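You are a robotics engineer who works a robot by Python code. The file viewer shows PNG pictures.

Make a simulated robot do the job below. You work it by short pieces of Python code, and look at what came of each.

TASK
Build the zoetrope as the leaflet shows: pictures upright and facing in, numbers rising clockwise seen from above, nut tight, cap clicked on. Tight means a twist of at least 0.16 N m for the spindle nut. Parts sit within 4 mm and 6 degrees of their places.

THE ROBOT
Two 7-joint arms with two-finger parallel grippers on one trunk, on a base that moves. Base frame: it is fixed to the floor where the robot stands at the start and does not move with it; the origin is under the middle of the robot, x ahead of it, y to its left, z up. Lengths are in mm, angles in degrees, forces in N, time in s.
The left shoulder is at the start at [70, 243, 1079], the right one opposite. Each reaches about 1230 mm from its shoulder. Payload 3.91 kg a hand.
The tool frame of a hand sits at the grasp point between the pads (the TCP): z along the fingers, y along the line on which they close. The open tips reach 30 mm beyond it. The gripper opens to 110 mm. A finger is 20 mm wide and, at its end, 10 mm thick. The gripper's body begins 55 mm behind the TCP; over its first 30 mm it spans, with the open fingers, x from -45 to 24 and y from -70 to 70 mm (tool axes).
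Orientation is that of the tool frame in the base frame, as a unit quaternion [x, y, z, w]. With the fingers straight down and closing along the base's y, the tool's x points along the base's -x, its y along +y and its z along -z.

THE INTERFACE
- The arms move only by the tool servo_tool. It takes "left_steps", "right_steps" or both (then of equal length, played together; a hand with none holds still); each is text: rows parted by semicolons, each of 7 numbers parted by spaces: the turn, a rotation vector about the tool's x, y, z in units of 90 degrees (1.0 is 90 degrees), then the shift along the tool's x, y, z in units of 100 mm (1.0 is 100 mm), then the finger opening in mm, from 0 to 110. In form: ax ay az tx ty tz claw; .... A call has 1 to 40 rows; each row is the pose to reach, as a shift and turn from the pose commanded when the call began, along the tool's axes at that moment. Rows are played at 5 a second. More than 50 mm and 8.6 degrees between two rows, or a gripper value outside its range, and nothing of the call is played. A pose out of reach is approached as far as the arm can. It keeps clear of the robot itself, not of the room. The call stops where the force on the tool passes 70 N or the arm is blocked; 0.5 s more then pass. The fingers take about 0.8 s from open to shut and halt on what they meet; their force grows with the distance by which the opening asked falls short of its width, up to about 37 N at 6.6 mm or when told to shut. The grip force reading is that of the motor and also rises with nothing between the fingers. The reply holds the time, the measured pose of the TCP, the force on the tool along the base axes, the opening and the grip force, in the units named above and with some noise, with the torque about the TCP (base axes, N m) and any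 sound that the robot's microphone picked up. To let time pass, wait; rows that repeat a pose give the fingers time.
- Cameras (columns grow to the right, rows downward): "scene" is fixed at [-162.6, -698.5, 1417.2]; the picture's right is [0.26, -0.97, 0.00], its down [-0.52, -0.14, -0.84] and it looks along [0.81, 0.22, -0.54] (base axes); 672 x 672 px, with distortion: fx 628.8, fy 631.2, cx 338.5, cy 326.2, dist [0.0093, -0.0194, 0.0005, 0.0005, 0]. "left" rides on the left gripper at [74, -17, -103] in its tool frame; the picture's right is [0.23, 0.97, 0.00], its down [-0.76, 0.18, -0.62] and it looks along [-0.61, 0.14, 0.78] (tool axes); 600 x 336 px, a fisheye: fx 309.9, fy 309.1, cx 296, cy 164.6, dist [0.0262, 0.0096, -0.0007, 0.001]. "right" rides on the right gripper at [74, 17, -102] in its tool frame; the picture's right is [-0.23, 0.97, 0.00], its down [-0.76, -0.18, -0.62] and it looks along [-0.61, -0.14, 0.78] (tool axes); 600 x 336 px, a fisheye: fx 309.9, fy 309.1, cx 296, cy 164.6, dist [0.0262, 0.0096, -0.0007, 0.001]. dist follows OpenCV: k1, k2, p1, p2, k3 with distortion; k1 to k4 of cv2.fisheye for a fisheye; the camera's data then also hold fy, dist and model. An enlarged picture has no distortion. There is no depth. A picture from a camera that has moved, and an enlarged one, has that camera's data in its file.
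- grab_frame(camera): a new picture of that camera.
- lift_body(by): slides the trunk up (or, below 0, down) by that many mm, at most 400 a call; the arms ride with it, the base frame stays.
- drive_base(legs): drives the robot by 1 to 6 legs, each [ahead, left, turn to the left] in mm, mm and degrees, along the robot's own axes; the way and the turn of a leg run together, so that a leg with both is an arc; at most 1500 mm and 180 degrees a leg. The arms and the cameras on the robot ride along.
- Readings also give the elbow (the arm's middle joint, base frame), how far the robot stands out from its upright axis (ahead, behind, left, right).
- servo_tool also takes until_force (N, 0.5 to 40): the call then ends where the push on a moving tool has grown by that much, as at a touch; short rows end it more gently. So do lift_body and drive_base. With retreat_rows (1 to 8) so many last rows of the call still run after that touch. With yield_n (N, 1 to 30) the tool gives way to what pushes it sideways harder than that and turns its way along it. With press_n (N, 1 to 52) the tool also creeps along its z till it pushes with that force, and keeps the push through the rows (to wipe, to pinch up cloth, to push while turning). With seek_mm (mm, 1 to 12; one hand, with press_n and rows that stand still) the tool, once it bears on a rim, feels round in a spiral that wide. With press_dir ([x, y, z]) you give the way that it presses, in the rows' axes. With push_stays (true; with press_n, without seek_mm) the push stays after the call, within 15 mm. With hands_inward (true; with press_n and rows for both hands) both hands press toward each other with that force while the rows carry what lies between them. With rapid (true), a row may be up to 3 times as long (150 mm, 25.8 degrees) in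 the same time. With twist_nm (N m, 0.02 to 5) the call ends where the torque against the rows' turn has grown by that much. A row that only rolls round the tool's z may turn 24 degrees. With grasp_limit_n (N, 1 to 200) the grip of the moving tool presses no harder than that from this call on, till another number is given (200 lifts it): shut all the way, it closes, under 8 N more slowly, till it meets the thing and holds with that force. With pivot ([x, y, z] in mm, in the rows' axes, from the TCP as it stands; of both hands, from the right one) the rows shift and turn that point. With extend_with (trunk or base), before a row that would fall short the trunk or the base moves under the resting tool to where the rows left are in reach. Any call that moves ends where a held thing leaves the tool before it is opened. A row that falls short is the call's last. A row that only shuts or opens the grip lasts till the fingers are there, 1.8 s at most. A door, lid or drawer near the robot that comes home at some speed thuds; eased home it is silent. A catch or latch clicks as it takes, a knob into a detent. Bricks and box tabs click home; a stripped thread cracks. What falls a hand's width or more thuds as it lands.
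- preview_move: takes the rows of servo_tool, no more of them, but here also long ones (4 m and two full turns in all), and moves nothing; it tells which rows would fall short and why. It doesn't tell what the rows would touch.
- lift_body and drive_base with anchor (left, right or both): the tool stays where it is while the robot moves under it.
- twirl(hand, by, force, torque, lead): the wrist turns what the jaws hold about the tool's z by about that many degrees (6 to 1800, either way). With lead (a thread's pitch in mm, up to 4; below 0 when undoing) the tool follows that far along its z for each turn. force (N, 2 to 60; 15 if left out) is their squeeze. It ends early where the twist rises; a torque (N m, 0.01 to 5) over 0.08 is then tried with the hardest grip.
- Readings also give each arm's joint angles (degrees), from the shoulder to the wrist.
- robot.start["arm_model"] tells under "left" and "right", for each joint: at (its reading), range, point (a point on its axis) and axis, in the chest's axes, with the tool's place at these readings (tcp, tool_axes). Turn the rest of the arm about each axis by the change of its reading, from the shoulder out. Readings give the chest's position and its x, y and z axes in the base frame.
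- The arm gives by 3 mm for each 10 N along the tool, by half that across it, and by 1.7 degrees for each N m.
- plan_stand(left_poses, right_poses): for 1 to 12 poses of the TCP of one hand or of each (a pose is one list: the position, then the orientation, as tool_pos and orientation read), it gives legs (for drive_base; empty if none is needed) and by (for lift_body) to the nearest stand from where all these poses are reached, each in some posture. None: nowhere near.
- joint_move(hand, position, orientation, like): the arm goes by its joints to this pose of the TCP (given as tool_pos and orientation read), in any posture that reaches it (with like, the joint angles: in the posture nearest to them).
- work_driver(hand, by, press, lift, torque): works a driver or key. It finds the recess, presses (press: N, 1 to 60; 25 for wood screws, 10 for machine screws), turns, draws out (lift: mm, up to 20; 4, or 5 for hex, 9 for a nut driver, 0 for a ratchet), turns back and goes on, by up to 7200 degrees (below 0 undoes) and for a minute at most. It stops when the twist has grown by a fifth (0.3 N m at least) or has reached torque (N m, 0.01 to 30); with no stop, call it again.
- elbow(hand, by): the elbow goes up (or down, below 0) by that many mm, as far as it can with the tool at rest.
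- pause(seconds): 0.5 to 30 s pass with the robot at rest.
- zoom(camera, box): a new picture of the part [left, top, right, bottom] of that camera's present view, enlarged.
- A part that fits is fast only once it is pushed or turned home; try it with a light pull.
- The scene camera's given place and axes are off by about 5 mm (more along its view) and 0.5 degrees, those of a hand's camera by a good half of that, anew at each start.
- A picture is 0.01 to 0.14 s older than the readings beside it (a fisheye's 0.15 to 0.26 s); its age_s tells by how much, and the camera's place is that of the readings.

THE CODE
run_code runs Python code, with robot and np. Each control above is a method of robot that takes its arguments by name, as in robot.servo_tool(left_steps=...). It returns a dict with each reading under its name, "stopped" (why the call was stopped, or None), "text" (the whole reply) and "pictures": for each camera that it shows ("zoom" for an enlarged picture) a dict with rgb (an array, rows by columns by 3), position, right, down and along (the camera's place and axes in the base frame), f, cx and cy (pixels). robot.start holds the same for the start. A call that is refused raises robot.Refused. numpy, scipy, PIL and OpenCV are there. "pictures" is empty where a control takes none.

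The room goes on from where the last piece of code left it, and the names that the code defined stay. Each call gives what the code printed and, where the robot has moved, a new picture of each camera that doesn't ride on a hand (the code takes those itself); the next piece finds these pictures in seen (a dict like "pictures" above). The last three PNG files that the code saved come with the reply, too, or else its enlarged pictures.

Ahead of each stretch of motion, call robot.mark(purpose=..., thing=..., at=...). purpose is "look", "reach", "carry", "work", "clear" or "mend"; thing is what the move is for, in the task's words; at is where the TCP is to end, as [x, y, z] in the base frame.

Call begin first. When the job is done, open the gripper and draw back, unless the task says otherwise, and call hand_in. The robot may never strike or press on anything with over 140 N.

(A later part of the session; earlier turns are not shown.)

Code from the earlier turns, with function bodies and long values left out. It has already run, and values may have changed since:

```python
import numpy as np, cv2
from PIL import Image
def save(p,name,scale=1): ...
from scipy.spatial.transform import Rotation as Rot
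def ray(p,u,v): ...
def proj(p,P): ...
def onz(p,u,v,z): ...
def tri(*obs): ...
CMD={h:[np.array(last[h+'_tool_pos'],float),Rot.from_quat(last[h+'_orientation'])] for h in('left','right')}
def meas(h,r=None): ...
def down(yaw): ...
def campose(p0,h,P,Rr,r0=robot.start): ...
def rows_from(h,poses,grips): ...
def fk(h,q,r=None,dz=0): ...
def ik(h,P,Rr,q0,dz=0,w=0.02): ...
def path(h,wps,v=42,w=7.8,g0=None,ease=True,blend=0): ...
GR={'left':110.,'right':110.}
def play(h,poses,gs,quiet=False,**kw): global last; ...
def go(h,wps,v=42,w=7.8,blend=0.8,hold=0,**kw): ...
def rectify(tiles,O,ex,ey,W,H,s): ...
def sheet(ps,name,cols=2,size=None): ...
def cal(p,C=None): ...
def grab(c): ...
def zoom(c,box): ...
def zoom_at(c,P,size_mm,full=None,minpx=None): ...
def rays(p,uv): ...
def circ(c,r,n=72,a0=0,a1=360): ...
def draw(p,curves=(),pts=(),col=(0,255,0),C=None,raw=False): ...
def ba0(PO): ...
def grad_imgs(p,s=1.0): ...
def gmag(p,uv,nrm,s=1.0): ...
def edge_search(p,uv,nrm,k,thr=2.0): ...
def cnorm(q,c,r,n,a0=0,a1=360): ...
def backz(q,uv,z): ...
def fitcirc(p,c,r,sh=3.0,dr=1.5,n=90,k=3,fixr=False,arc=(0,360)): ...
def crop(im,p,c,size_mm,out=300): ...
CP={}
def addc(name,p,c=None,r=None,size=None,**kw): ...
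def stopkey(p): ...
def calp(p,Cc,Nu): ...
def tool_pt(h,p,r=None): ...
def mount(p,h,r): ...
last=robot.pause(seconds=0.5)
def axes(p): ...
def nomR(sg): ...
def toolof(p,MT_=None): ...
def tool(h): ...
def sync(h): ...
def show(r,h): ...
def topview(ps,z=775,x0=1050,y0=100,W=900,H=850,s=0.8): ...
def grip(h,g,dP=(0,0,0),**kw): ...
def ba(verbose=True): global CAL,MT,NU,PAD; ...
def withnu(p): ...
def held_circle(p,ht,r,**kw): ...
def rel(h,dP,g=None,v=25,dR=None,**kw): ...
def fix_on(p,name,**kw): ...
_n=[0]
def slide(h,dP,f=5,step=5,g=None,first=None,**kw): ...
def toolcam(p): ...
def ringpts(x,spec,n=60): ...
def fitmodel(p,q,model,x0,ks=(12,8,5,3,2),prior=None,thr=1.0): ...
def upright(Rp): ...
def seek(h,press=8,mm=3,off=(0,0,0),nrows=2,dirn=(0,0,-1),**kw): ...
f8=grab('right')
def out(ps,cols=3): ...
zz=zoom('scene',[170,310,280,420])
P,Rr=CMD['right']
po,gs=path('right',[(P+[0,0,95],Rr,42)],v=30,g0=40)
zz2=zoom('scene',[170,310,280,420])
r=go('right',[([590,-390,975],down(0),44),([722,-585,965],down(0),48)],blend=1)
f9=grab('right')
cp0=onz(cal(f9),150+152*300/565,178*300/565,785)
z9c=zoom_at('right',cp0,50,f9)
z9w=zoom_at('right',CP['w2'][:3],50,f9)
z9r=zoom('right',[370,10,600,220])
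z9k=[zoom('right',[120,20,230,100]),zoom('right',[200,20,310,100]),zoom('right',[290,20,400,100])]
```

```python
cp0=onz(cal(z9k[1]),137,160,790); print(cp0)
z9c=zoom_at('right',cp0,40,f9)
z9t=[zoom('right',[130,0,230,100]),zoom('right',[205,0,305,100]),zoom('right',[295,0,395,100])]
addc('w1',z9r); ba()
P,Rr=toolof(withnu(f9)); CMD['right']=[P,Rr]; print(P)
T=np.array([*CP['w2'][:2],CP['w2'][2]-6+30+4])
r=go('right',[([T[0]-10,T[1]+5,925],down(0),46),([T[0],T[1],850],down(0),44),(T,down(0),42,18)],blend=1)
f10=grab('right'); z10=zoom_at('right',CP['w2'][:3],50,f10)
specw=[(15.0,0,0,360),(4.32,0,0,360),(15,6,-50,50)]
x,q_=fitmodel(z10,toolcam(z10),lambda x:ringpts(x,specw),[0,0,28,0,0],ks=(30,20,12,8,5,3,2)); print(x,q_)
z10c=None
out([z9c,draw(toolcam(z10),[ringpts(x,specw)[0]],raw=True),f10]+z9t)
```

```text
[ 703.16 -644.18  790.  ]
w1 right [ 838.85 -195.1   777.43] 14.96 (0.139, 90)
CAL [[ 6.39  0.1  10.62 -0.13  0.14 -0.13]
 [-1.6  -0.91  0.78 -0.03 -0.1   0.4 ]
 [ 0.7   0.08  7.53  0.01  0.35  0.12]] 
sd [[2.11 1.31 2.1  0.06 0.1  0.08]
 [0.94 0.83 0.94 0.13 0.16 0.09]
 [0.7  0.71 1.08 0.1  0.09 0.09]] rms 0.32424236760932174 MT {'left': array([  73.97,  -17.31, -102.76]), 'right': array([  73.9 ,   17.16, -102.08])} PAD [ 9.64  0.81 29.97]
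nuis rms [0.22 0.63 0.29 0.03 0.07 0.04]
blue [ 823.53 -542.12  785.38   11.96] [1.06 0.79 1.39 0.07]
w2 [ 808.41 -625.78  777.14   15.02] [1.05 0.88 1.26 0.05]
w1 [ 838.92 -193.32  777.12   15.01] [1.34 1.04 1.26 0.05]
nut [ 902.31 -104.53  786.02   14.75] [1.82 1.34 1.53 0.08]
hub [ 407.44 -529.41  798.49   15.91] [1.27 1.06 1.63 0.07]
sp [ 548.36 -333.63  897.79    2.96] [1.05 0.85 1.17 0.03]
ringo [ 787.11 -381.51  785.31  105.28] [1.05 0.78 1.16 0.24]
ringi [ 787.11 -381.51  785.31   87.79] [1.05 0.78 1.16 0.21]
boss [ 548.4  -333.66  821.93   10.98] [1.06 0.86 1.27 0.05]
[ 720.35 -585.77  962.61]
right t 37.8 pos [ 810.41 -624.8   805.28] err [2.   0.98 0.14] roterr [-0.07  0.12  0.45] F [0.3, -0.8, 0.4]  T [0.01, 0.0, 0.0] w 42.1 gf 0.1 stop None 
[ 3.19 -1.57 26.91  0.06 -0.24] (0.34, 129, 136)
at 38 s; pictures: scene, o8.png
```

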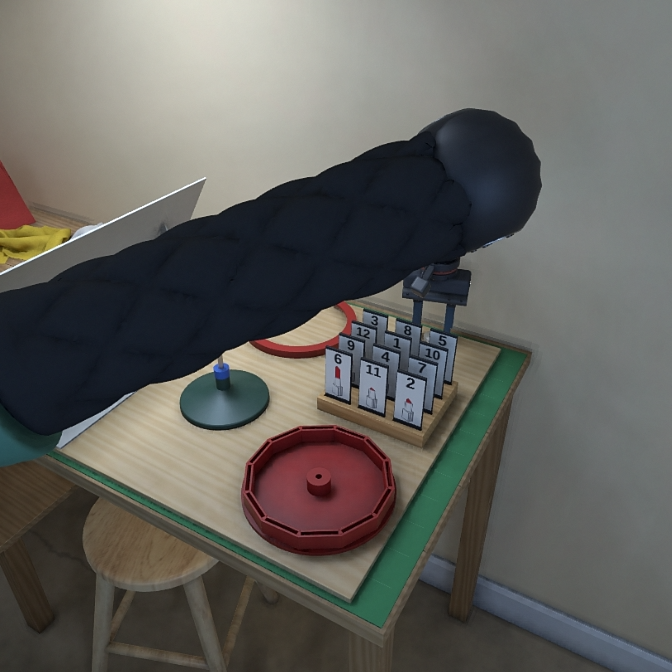

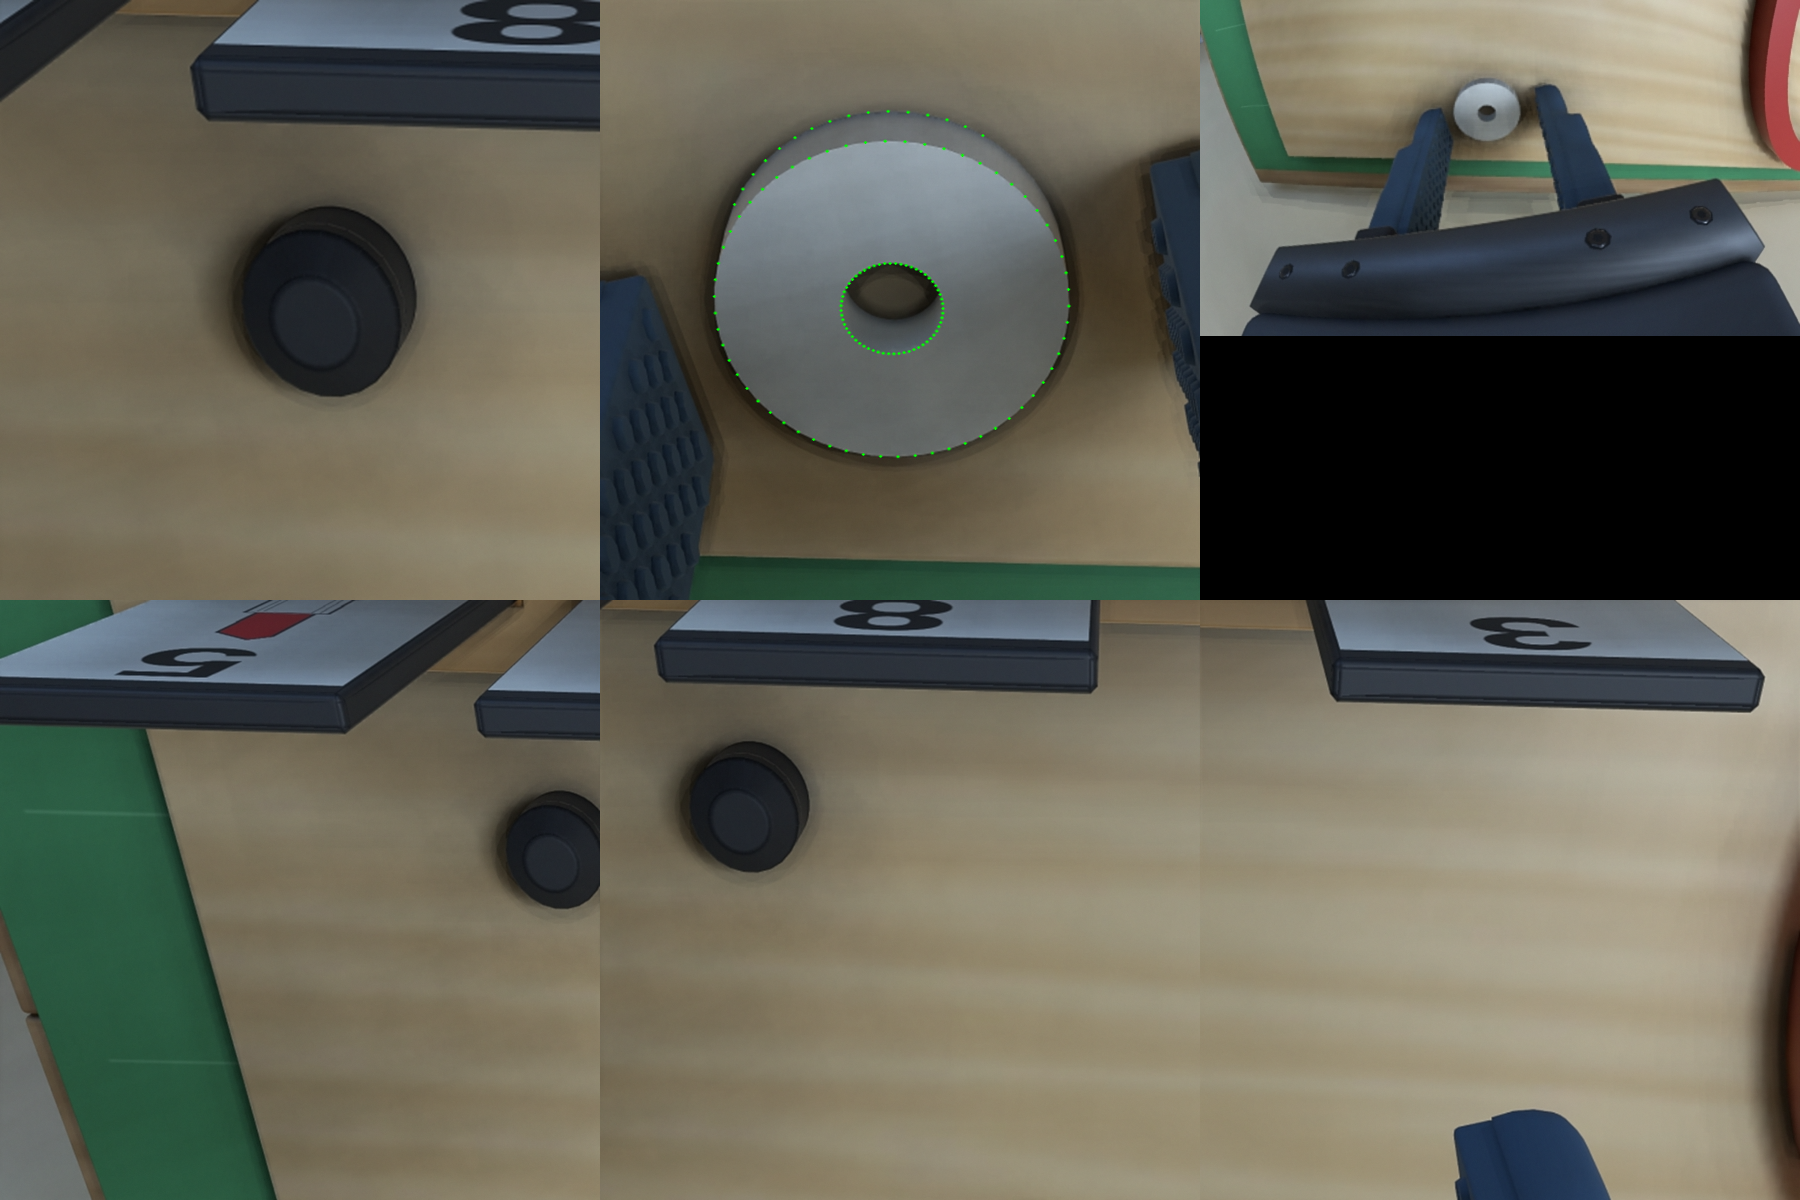

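```python
P,Rr=toolof(z10); d=Rr.apply([x[0],x[1],x[2]+6-30.6]); print(d)
P0_,R0_=CMD['right']
r=play('right',[(P0_+d,R0_),(P0_+d,R0_),(P0_+d,R0_)],[38,36,0])
f11=grab('right'); z11=zoom_at('right',CP['w2'][:3],50,f11)
x,q_=fitmodel(z11,toolcam(z11),lambda x:ringpts(x,specw),[0,0,24.6,0,0],ks=(30,20,12,8,5,3,2)); print(x,q_)
out([draw(toolcam(z11),[ringpts(x,specw)[0]],raw=True)],1)
if 26<r['right_width']<31 and abs(x[3])<3 and abs(x[4])<3:
    T=np.array([*CP['sp'][:2],965.]); P0_=CMD['right'][0]
    robot.mark(purpose='carry',thing='washer',at=[T[0],T[1],866])
    r=go('right',[(P0_+[0,0,50],down(0),0,30),([790,-600,950],down(0),0),([600,-385,995],down(0),0),(T+[0,0,25],down(0),0,30),(T,down(0),0,20)],blend=1)
    f12=grab('right'); P,Rr=toolof(f12); z12=zoom_at('right',P+Rr.apply(x[:3]),50,f12); z12s=zoom_at('right',CP['sp'][:3]-[0,0,30],40,f12)
    x,q_=fitmodel(z12,toolcam(z12),lambda x:ringpts(x,specw),x); print(x,q_)
    out([z12,z12s],2)
```

```text
[-3.18 -1.59 -2.3 ]
right t 39.6 pos [ 805.77 -626.67  803.59] err [0.55 0.7  0.75] roterr [ 0.08  0.16 -0.12] F [-0.2, -0.5, -1.4] [0.39, 0.16, 0.77] T [0.02, 0.02, -0.01] w 27.9 gf 36.8 stop None 
[-0.95 -0.17 25.33  0.09 -0.26] (0.33, 122, 136)
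right t 43.3 pos [ 547.71 -334.02  967.16] err [-0.65 -0.39  2.16] roterr [0.   0.28 0.03] F [0.6, -0.8, 0.7]  T [0.0, 0.02, 0.0] w 27.9 gf 36.9 stop None 
[-0.87 -0.11 25.07  0.04 -0.22] (0.33, 122, 136)
at 43 s; pictures: scene, o9.png, o10.png
```

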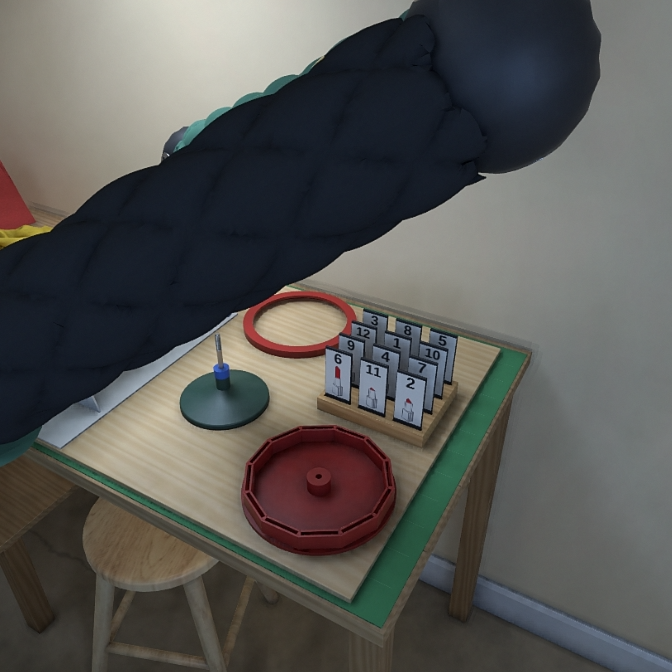

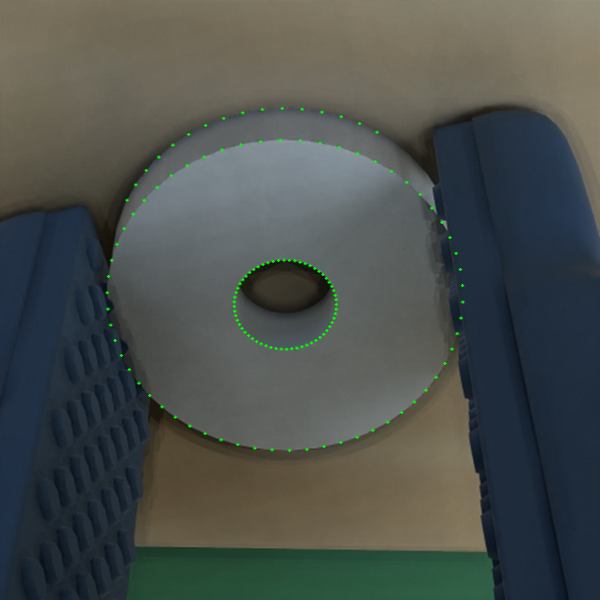

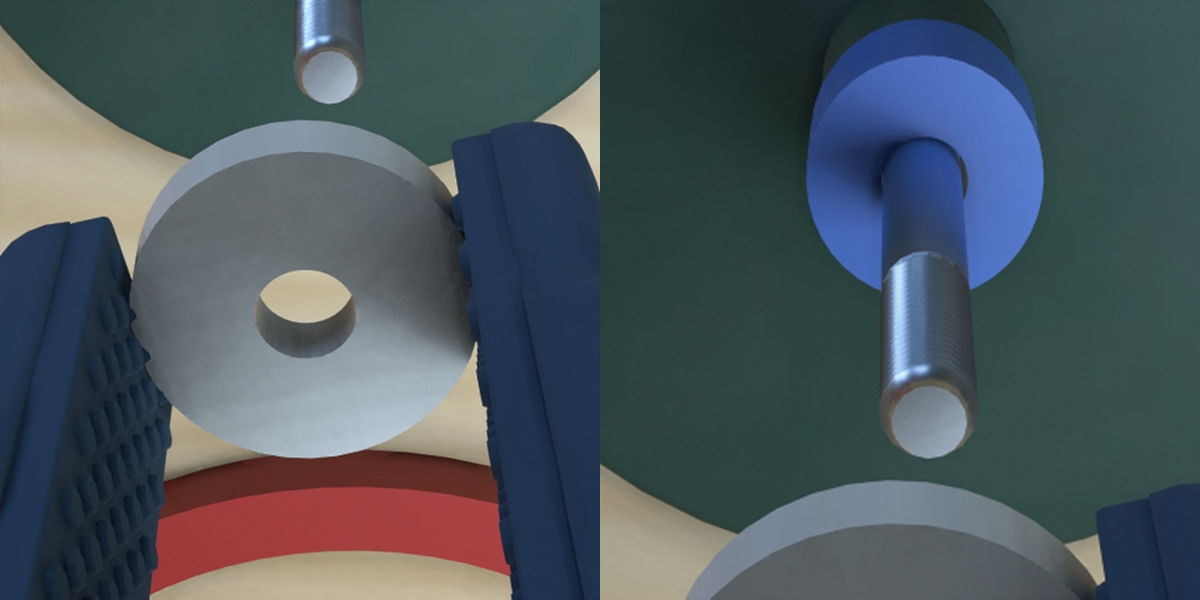

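```python
def locate(p,circles,ks=(25,15,8,5,3,2),x0=(0,0,0),zsig=1.0):
    """circles: (centre, r, a0, a1) in the base frame -> tool pose that fits the picture"""
    q=cal(p)
    def model(x):
        return (np.vstack([circ(c,r_,max(12,int((a1-a0)/6)),a0,a1) for c,r_,a0,a1 in circles])+x[:3],np.vstack([circ(c,r_,max(12,int((a1-a0)/6)),a0+.1,a1+.1) for c,r_,a0,a1 in circles])+x[:3])
    x,q_=fitmodel(p,q,model,x0,ks=ks,prior=lambda y:[y[2]/zsig*1.0])
    P,Rr=toolof(p); return P-x,Rr,q_,draw(p,[model(x)[0]])
SP=CP['sp'][:3].copy(); ZB=CP['boss'][2]
c0=fitcirc(z12s,SP,2.96,sh=3,fixr=True)[0]-SP
P,Rr,q_,im=locate(z12s,[(SP,2.96,0,360),([*SP[:2],ZB+14],11.96,30,330)],x0=c0,ks=(8,5,3,2)); print(P,q_)
hb=x[:3]+[0,0,6]
d=SP+[0,0,2.5]-(P+Rr.apply(hb)); print(d)
r=rel('right',d,v=15)
f13=grab('right'); z13=zoom_at('right',SP-[0,0,22],55,f13); z13b=zoom_at('right',SP,36,f13)
P,Rr,q_,im2=locate(z13,[([*SP[:2],ZB+14],11.96,60,300)],ks=(15,8,5,3,2)); print(P,q_,'bore-tip',P+Rr.apply(hb)-SP)
out([im,im2,draw(toolcam(z13b),[circ(Rr.inv().apply(SP-P),2.96,36)],raw=True)])
```

```text
[ 547.67 -336.15  972.36] (0.61, 91, 110)
[ -0.03   2.63 -41.  ]
right t 44.8 pos [ 547.75 -332.9   926.48] err [-0.58 -1.9   2.48] roterr [ 0.03  0.18 -0.08] F [-0.8, -1.0, 0.5]  T [-0.06, 0.02, 0.01] w 27.9 gf 36.7 stop None 
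[ 547.94 -333.15  927.27] (0.3, 38, 40) bore-tip [ 0.36  0.39 -1.59]
at 45 s; pictures: scene, o11.png
```

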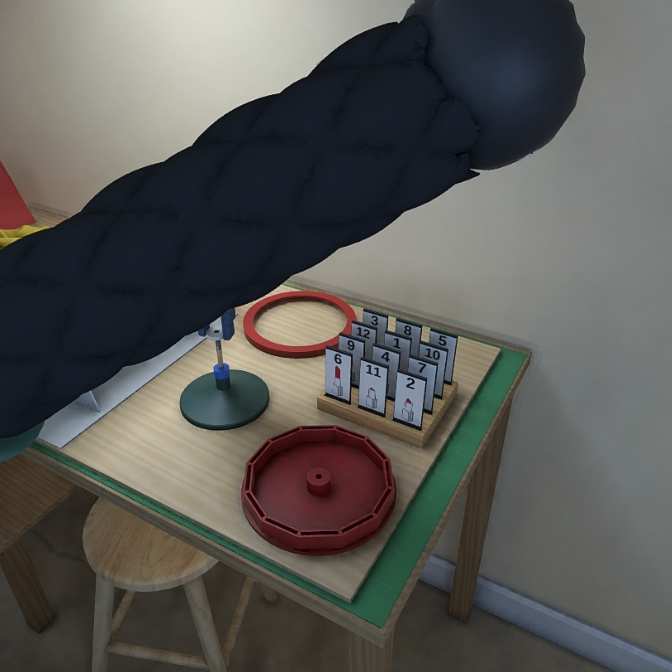

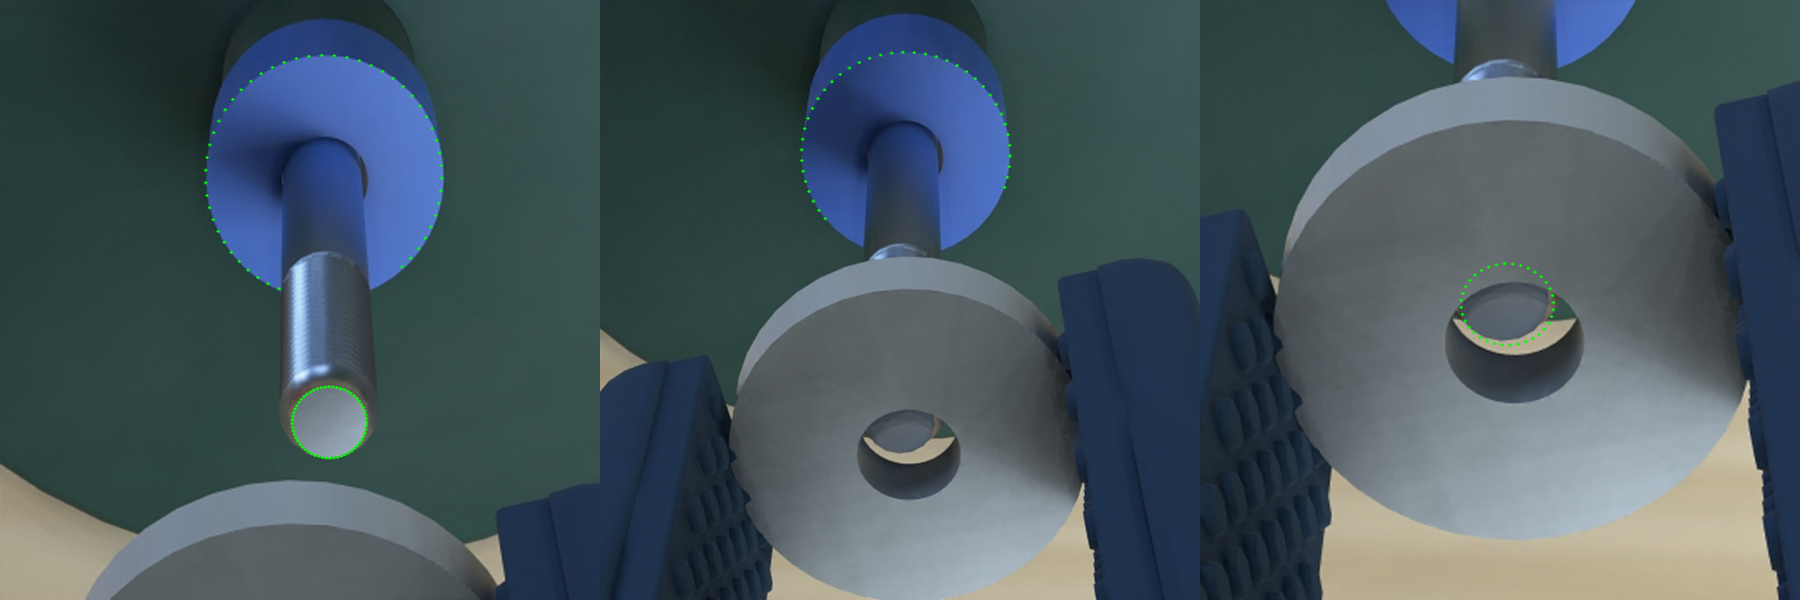

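```python
def slide(h,segs,f=4,first=(0,0,0),dirn=(0,0,-1),**kw):
    """segs: (distance, step) pieces along dirn"""
    P,Rr=CMD[h]; s=0; poses=[]
    for dist,step in segs:
        N=int(np.ceil(dist/step-1e-6))
        for i in range(N): poses.append((P+np.array(first,float)+np.array(dirn,float)*(s+dist*(i+1)/N),Rr))
        s+=dist
    z0=np.array(last[h+'_tool_pos'])
    r=play(h,poses,[GR[h]]*len(poses),until_force=f,quiet=True,**kw); went=(np.array(r[h+'_tool_pos'])-z0)@np.array(dirn,float)
    if r['stopped']: CMD[h]=[P+np.array(first,float)+np.array(dirn,float)*went,Rr]
    r['went']=went; print('went %.1f of %.1f'%(went,s),end=' '); r2=dict(r); r2['stopped']=(r['stopped'] or '')[:90]; r2['text']='\n'.join(l for l in r['text'].split('\n') if not l.startswith('stopped')); show(r2,h)
    return r
r=slide('right',[(5,1.25),(51,5),(7,1.5)],f=4,first=[-0.2,-0.2,0])
f14=grab('right'); out([zoom_at('right',tool('right')[0]-[0,0,22],60,f14),zoom('scene',[170,300,280,410])],2)
```

```text
went 25.4 of 63.0 right t 47.4 pos [ 548.4  -331.93  901.18] err [ 0.27 -0.73  2.57] roterr [-0.01  0.12  0.03] F [-0.1, -0.1, 2.5]  T [-0.01, 0.0, -0.01] w 27.9 gf 37.1 stop stopped in row 10 (right hand): the force on the tool changed by as much as was asked; the
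at 47 s; pictures: scene, o12.png
```

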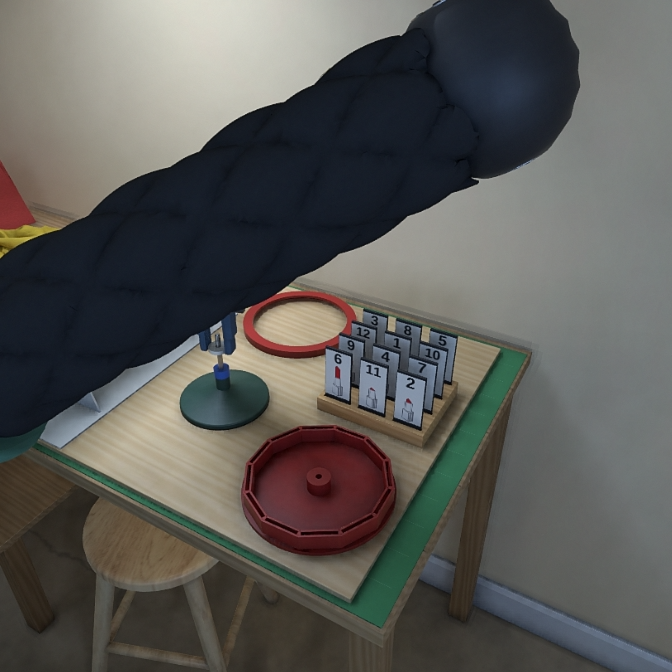

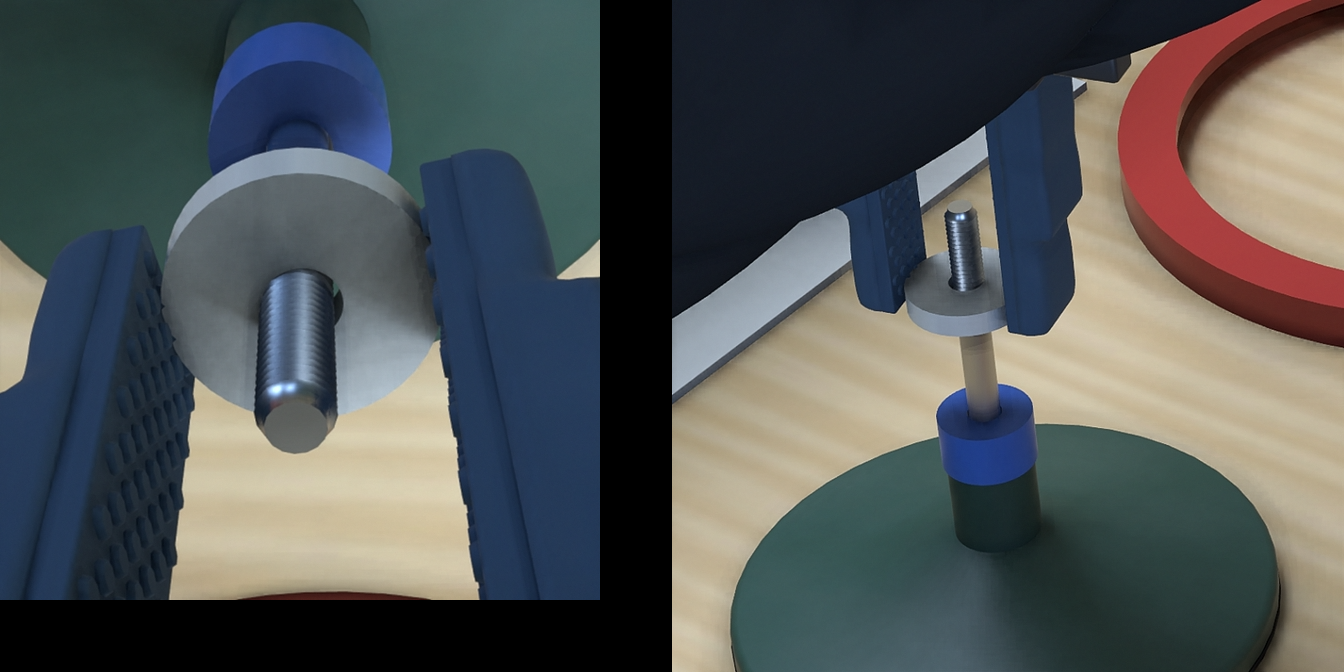

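```python
zt=zoom_at('right',SP,30,f14); P,Rr=toolof(zt)
xw,q_=fitmodel(z14:=zoom_at('right',P+Rr.apply(x[:3]),45,f14),toolcam(z14),lambda x:ringpts(x,specw),x); print(xw,q_)
c0=fitcirc(zt,SP,2.96,sh=3,fixr=True)[0]; print('washer - tip',P+Rr.apply(xw[:3])-c0)
r=seek('right',6,2,off=[0,-0.8,0])
f15=grab('right'); out([zoom_at('right',tool('right')[0]-[0,0,15],70,f15),zoom('scene',[170,300,280,410])],2)
```

```text
[-0.88 -0.1  25.01  0.36 -0.01] (0.37, 95, 136)
washer - tip [ -0.39   0.7  -21.62]
right t 52.2 pos [ 549.63 -333.31  899.96] err [ 1.51 -1.31  1.36] roterr [0.29 0.77 0.02] F [-1.1, -0.3, 3.6] [-0.03, -0.29, 5.94] T [0.02, 0.0, -0.01] w 27.9 gf 36.6 stop stopped in row 2 (right hand): it sank and bears again, or is held from two sides; the commanded pose is now the measured one ['stopped in row 2 (right hand): it sank and bears again, or is held from two sides; the commanded pose is now the measured one']
at 52 s; pictures: scene, o13.png
```

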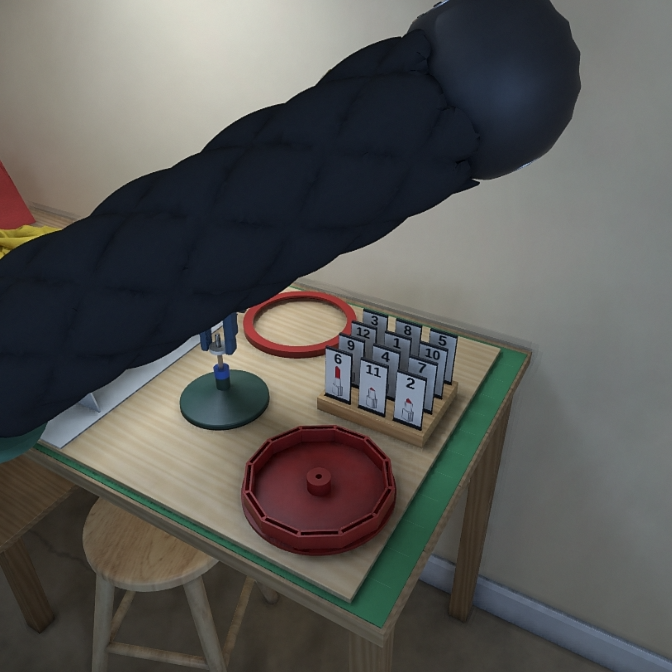

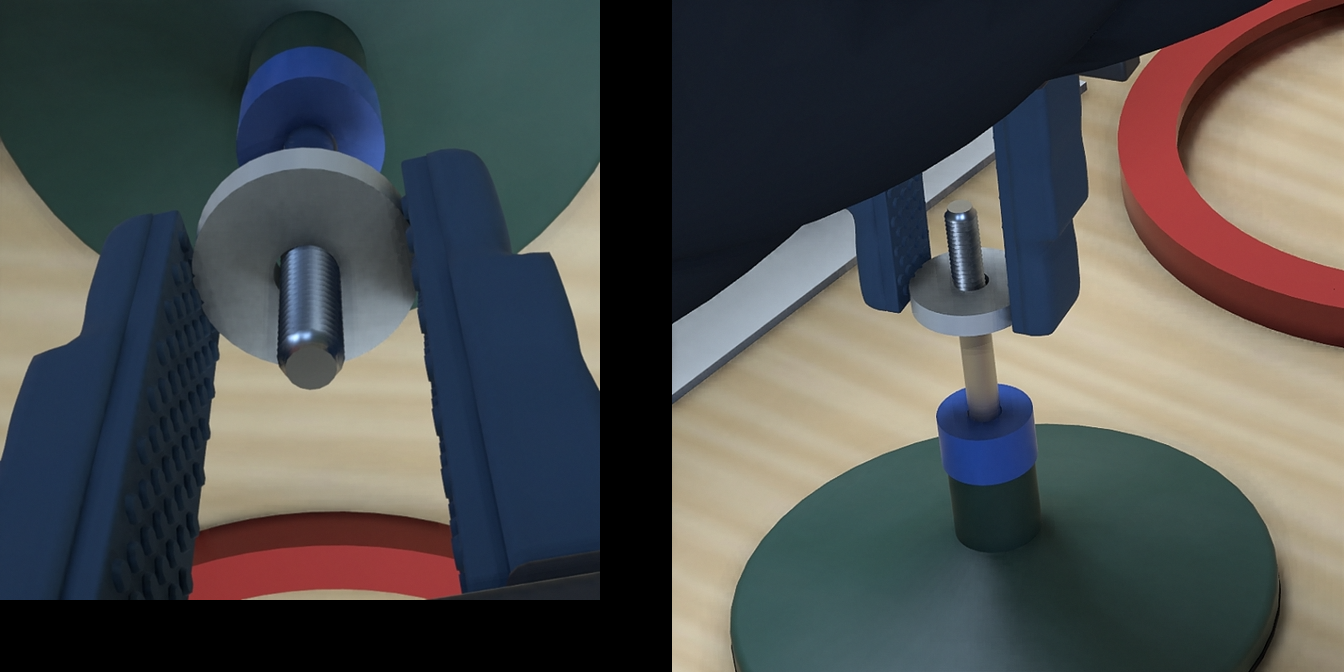

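```python
def washer_off(f_,x0,h='right'):
    P,Rr=toolof(f_); zt=zoom_at(h,SP,30,f_); zw=zoom_at(h,P+Rr.apply(x0[:3]),45,f_)
    xw,q_=fitmodel(zw,toolcam(zw),lambda x:ringpts(x,specw),x0,ks=(8,5,3,2))
    W=P+Rr.apply(xw[:3])
    c0,r0,E,q2=fitcirc(zt,[*SP[:2],W[2]+21.6],2.96,sh=3,dr=.2)
    print(xw,q_,'r tip',r0,q2,'washer - tip',W-c0,'tilt',upright(Rr*Rot.from_rotvec([xw[3],xw[4],0],degrees=True)).as_rotvec(degrees=True))
    return W-c0,xw,zw
d,xw,zw=washer_off(f15,xw)
zsA=zoom('scene',[170,300,270,400])
for p in(zsA,):
    print(fitcirc(p,SP,2.96,sh=2,fixr=True)[0],fitcirc(p,[*SP[:2],SP[2]-21.6],15,sh=2,fixr=True)[0])
out([zw,np.array(Image.fromarray(zsA['rgb'][180:400,210:430]).resize((660,660),Image.LANCZOS))],2)
```

```text
[-0.82 -0.09 24.9   0.37  0.12] (0.37, 91, 136) r tip 2.969843214409283 (0.02, 80) washer - tip [ -0.14  -0.5  -21.6 ] tilt [ 0.08 -0.88  0.  ]
[ 545.04 -334.32  897.79] [ 548.25 -334.35  876.19]
at 52 s; pictures: o14.png
```

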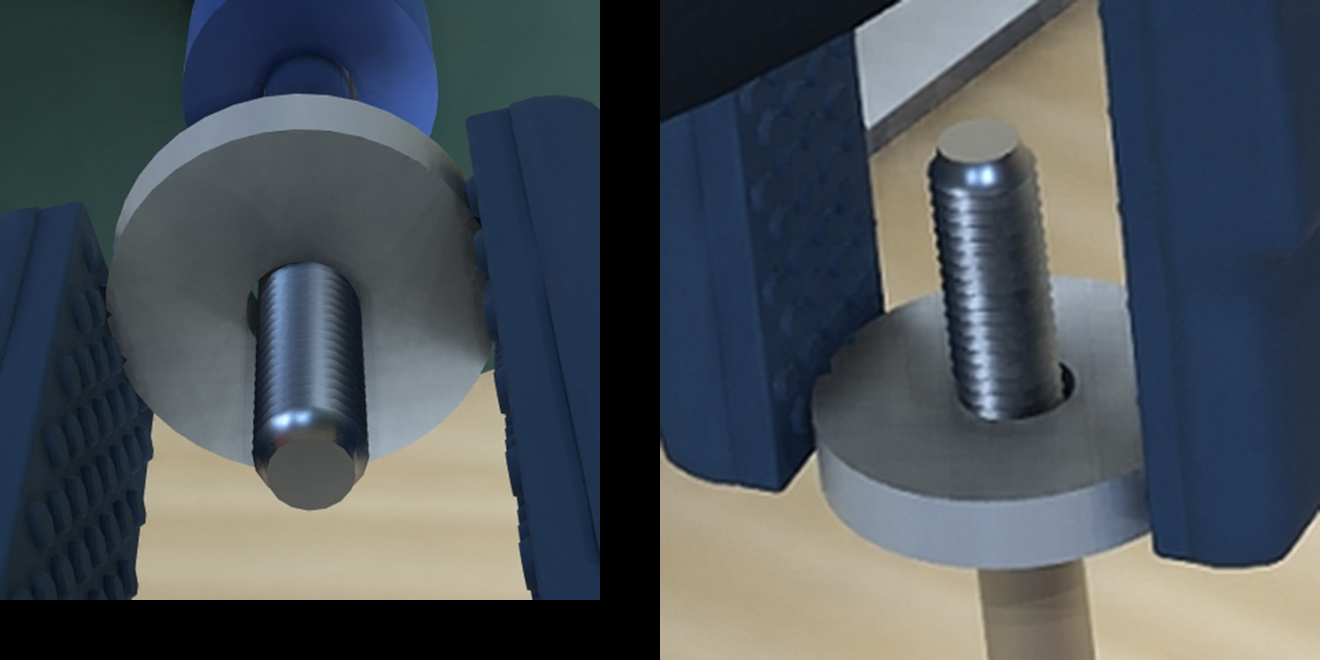

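```python
def wipe(h,offs,press=3,**kw):
    P,Rr=CMD[h]; z0=last[h+'_tool_pos'][2]
    r=play(h,[(P+np.array([o[0],o[1],0.]),Rr) for o in offs],[GR[h]]*len(offs),press_n=press,press_dir=Rr.inv().apply([0,0,-1]).tolist(),**kw)
    dz=r[h+'_tool_pos'][2]-z0; CMD[h][0]=CMD[h][0]+[0,0,dz]; print('dz',round(dz,1)); r['dz']=dz; return r
robot.mark(purpose='mend',thing='washer',at=[549,-333,867])
r=wipe('right',[(0.2*t,0.9*t) for t in np.linspace(.15,1,7)],3)
f16=grab('right')
if r['dz']>-2: d,xw,zw=washer_off(f16,xw)
out([zoom_at('right',tool('right')[0]-[0,0,15],60,f16),zoom('scene',[170,300,270,400])],2)
```

```text
right t 53.7 pos [ 550.08 -333.07  899.93] err [ 0.24 -0.66 -0.03] roterr [-0.06  0.04  0.04] F [-1.1, 0.9, 2.8]  T [0.03, 0.04, 0.02] w 27.9 gf 37.0 stop None 
dz 0.0
[-0.85 -0.09 24.95  0.38  0.08] (0.36, 92, 136) r tip 2.9735940954173543 (0.02, 81) washer - tip [ -0.04  -0.45 -21.6 ] tilt [ 0.14 -0.88  0.  ]
at 54 s; pictures: scene, o15.png
```

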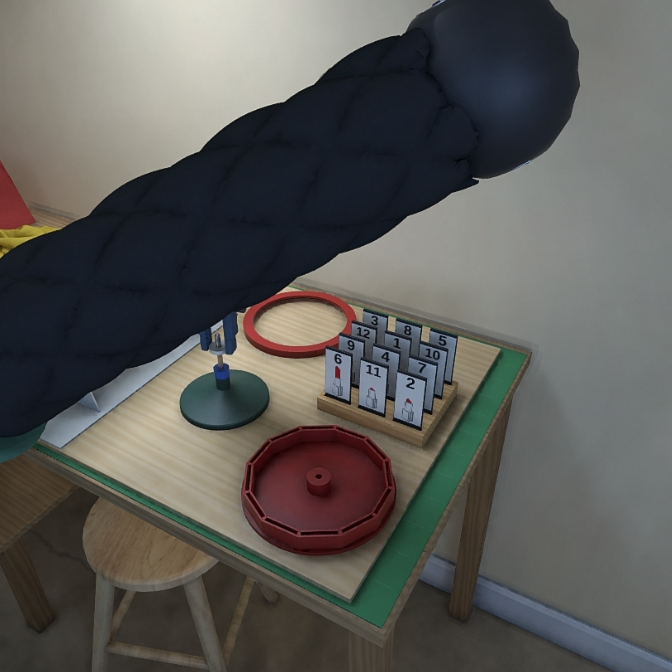

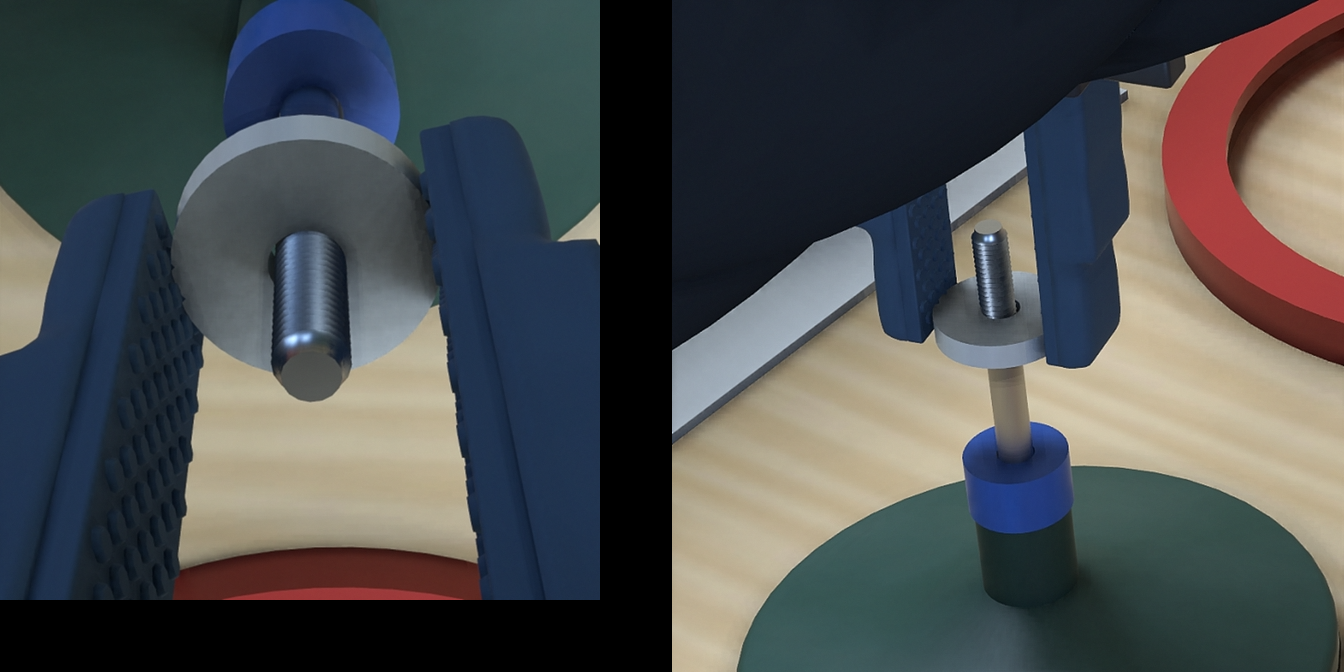

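```python
r=wipe('right',[(0.05*t,0.9*t) for t in np.linspace(.12,1,8)],3)
f16=grab('right')
if r['dz']>-2: d,xw,zw=washer_off(f16,xw)
out([zoom_at('right',tool('right')[0]-[0,0,15],60,f16),zoom('scene',[170,300,270,400])],2)
```

```text
right t 55.7 pos [ 549.02 -333.28  900.86] err [-0.86 -1.77  0.9 ] roterr [-0.22 -0.03  0.09] F [-1.6, -2.5, 2.4]  T [-0.11, 0.03, -0.01] w 27.9 gf 36.8 stop None 
dz -0.3
[-0.89 -0.11 25.03  0.34 -0.05] (0.42, 96, 136) r tip 2.9757070929004126 (0.021, 82) washer - tip [  0.33  -0.02 -21.6 ] tilt [ 0.26 -0.68  0.  ]
at 56 s; pictures: scene, o16.png
```

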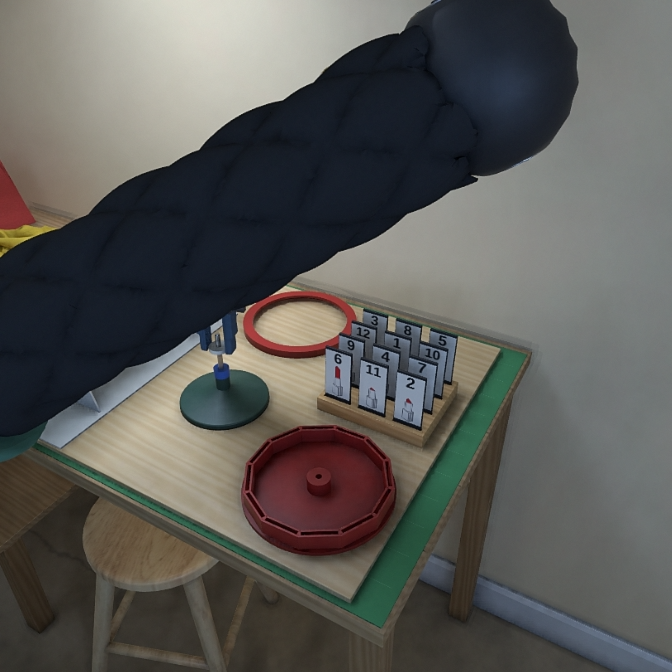

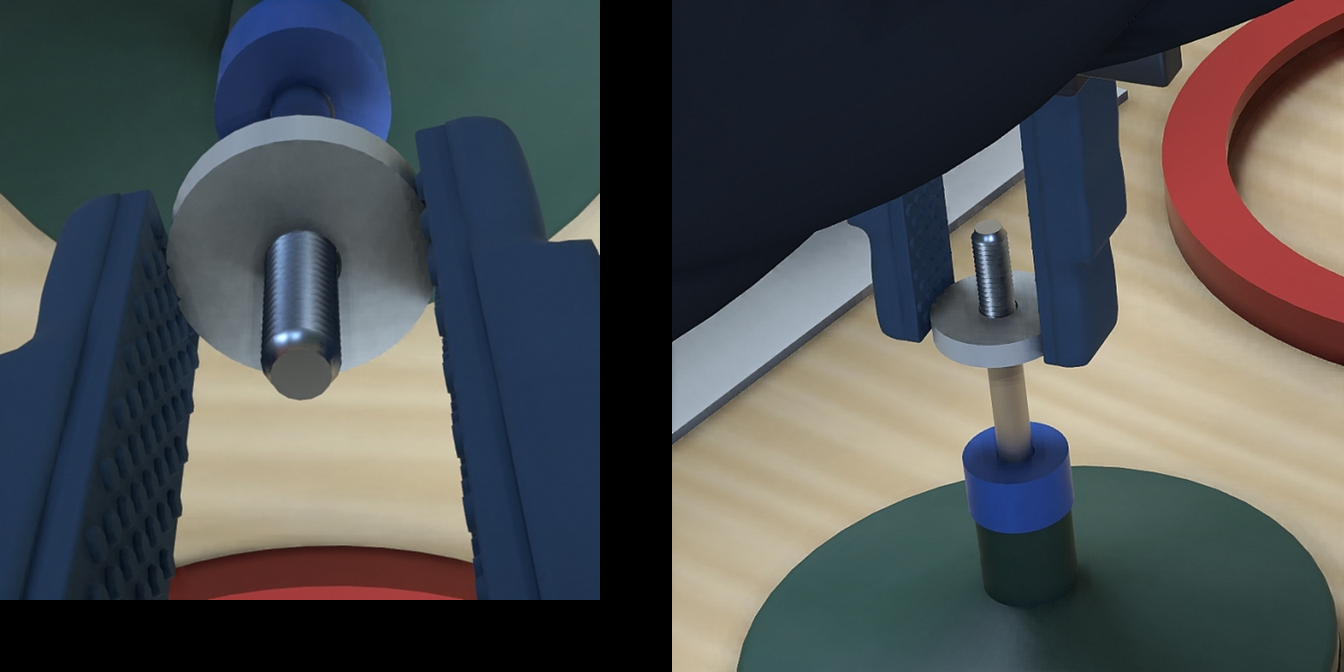

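```python
r=wipe('right',[(-0.3,-0.15)]*8,7)
f16=grab('right')
if r['dz']>-3: d,xw,zw=washer_off(f16,xw)
out([zoom_at('right',tool('right')[0]-[0,0,15],60,f16),zoom('scene',[170,300,270,400])],2)
```

```text
right t 57.4 pos [ 549.   -333.22  900.86] err [-0.58 -1.56  1.21] roterr [-0.13 -0.13  0.1 ] F [0.2, -1.8, 6.9] [-0.04, -0.96, 6.78] T [-0.04, -0.01, -0.02] w 27.9 gf 37.4 stop None 
dz 0.0
[-0.88 -0.11 25.01  0.31 -0.05] (0.37, 93, 136) r tip 2.973489815699138 (0.021, 81) washer - tip [  0.31   0.32 -21.6 ] tilt [ 0.15 -0.58  0.  ]
at 57 s; pictures: scene, o17.png
```

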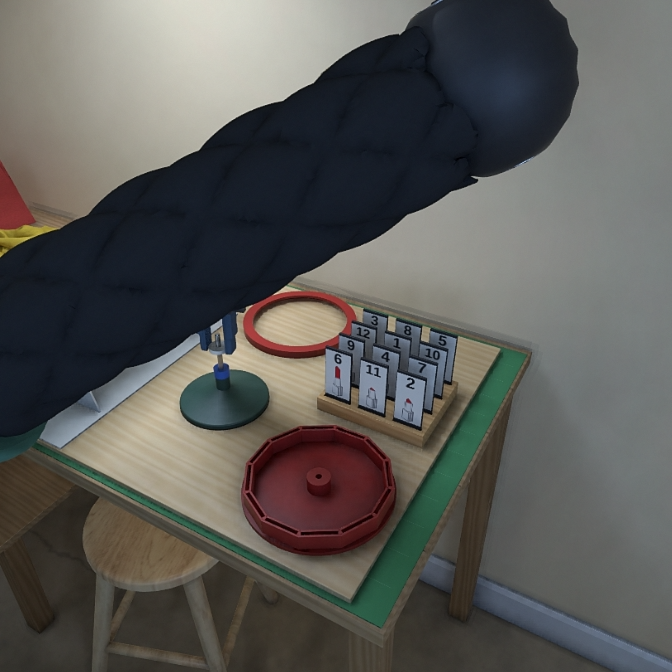

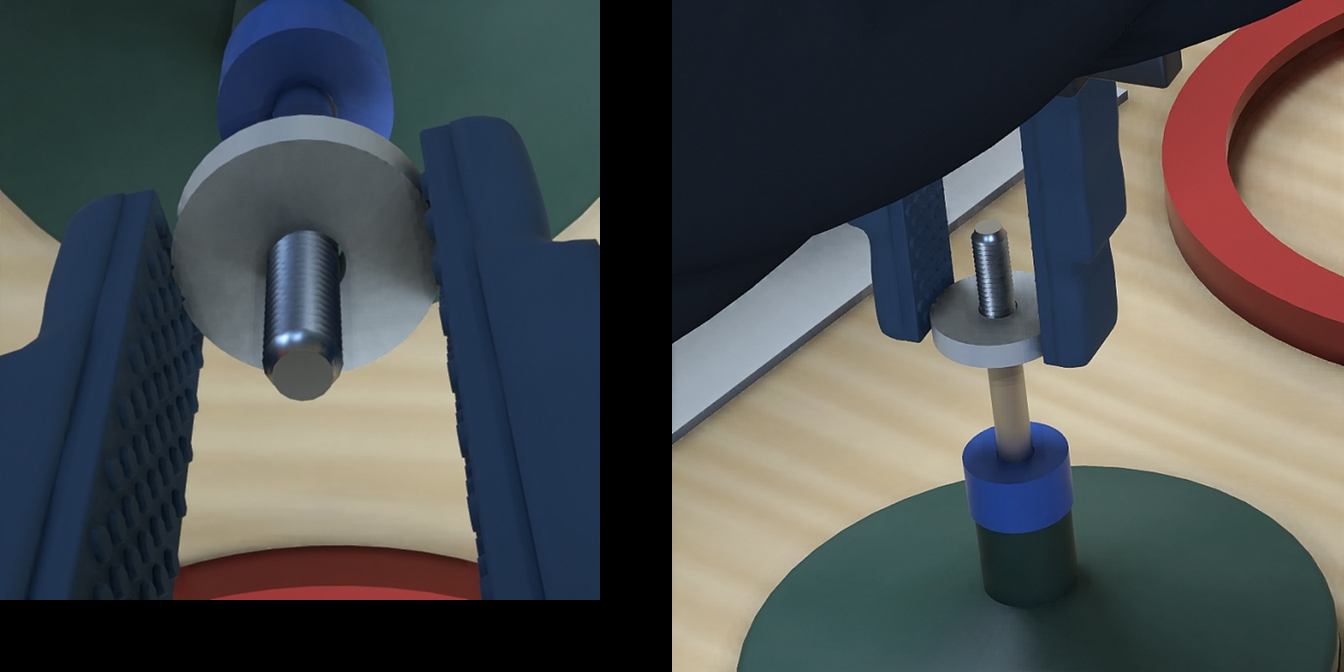

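```python
robot.mark(purpose='clear',thing='washer',at=[549,-333,902])
r=grip('right',38,dP=[0,0,0.5])
f17=grab('right'); print(r['text'].split('chest axes')[1])
out([zoom_at('right',tool('right')[0]-[0,0,35],70,f17),zoom('scene',[170,300,270,400])],2)
```

```text
right t 59.0 pos [ 548.98 -331.98  899.61] err [-0.6  -0.32 -0.55] roterr [ 0.04 -0.13  0.04] F [0.0, -0.9, 0.6]  T [0.0, -0.01, 0.02] w 38.0 gf 0.0 stop None 
: [[1.0, 0.0, -0.0076], [0.0, 1.0, 0.0009], [0.0076, -0.0009, 1.0]]
at 59 s; pictures: scene, o18.png
```

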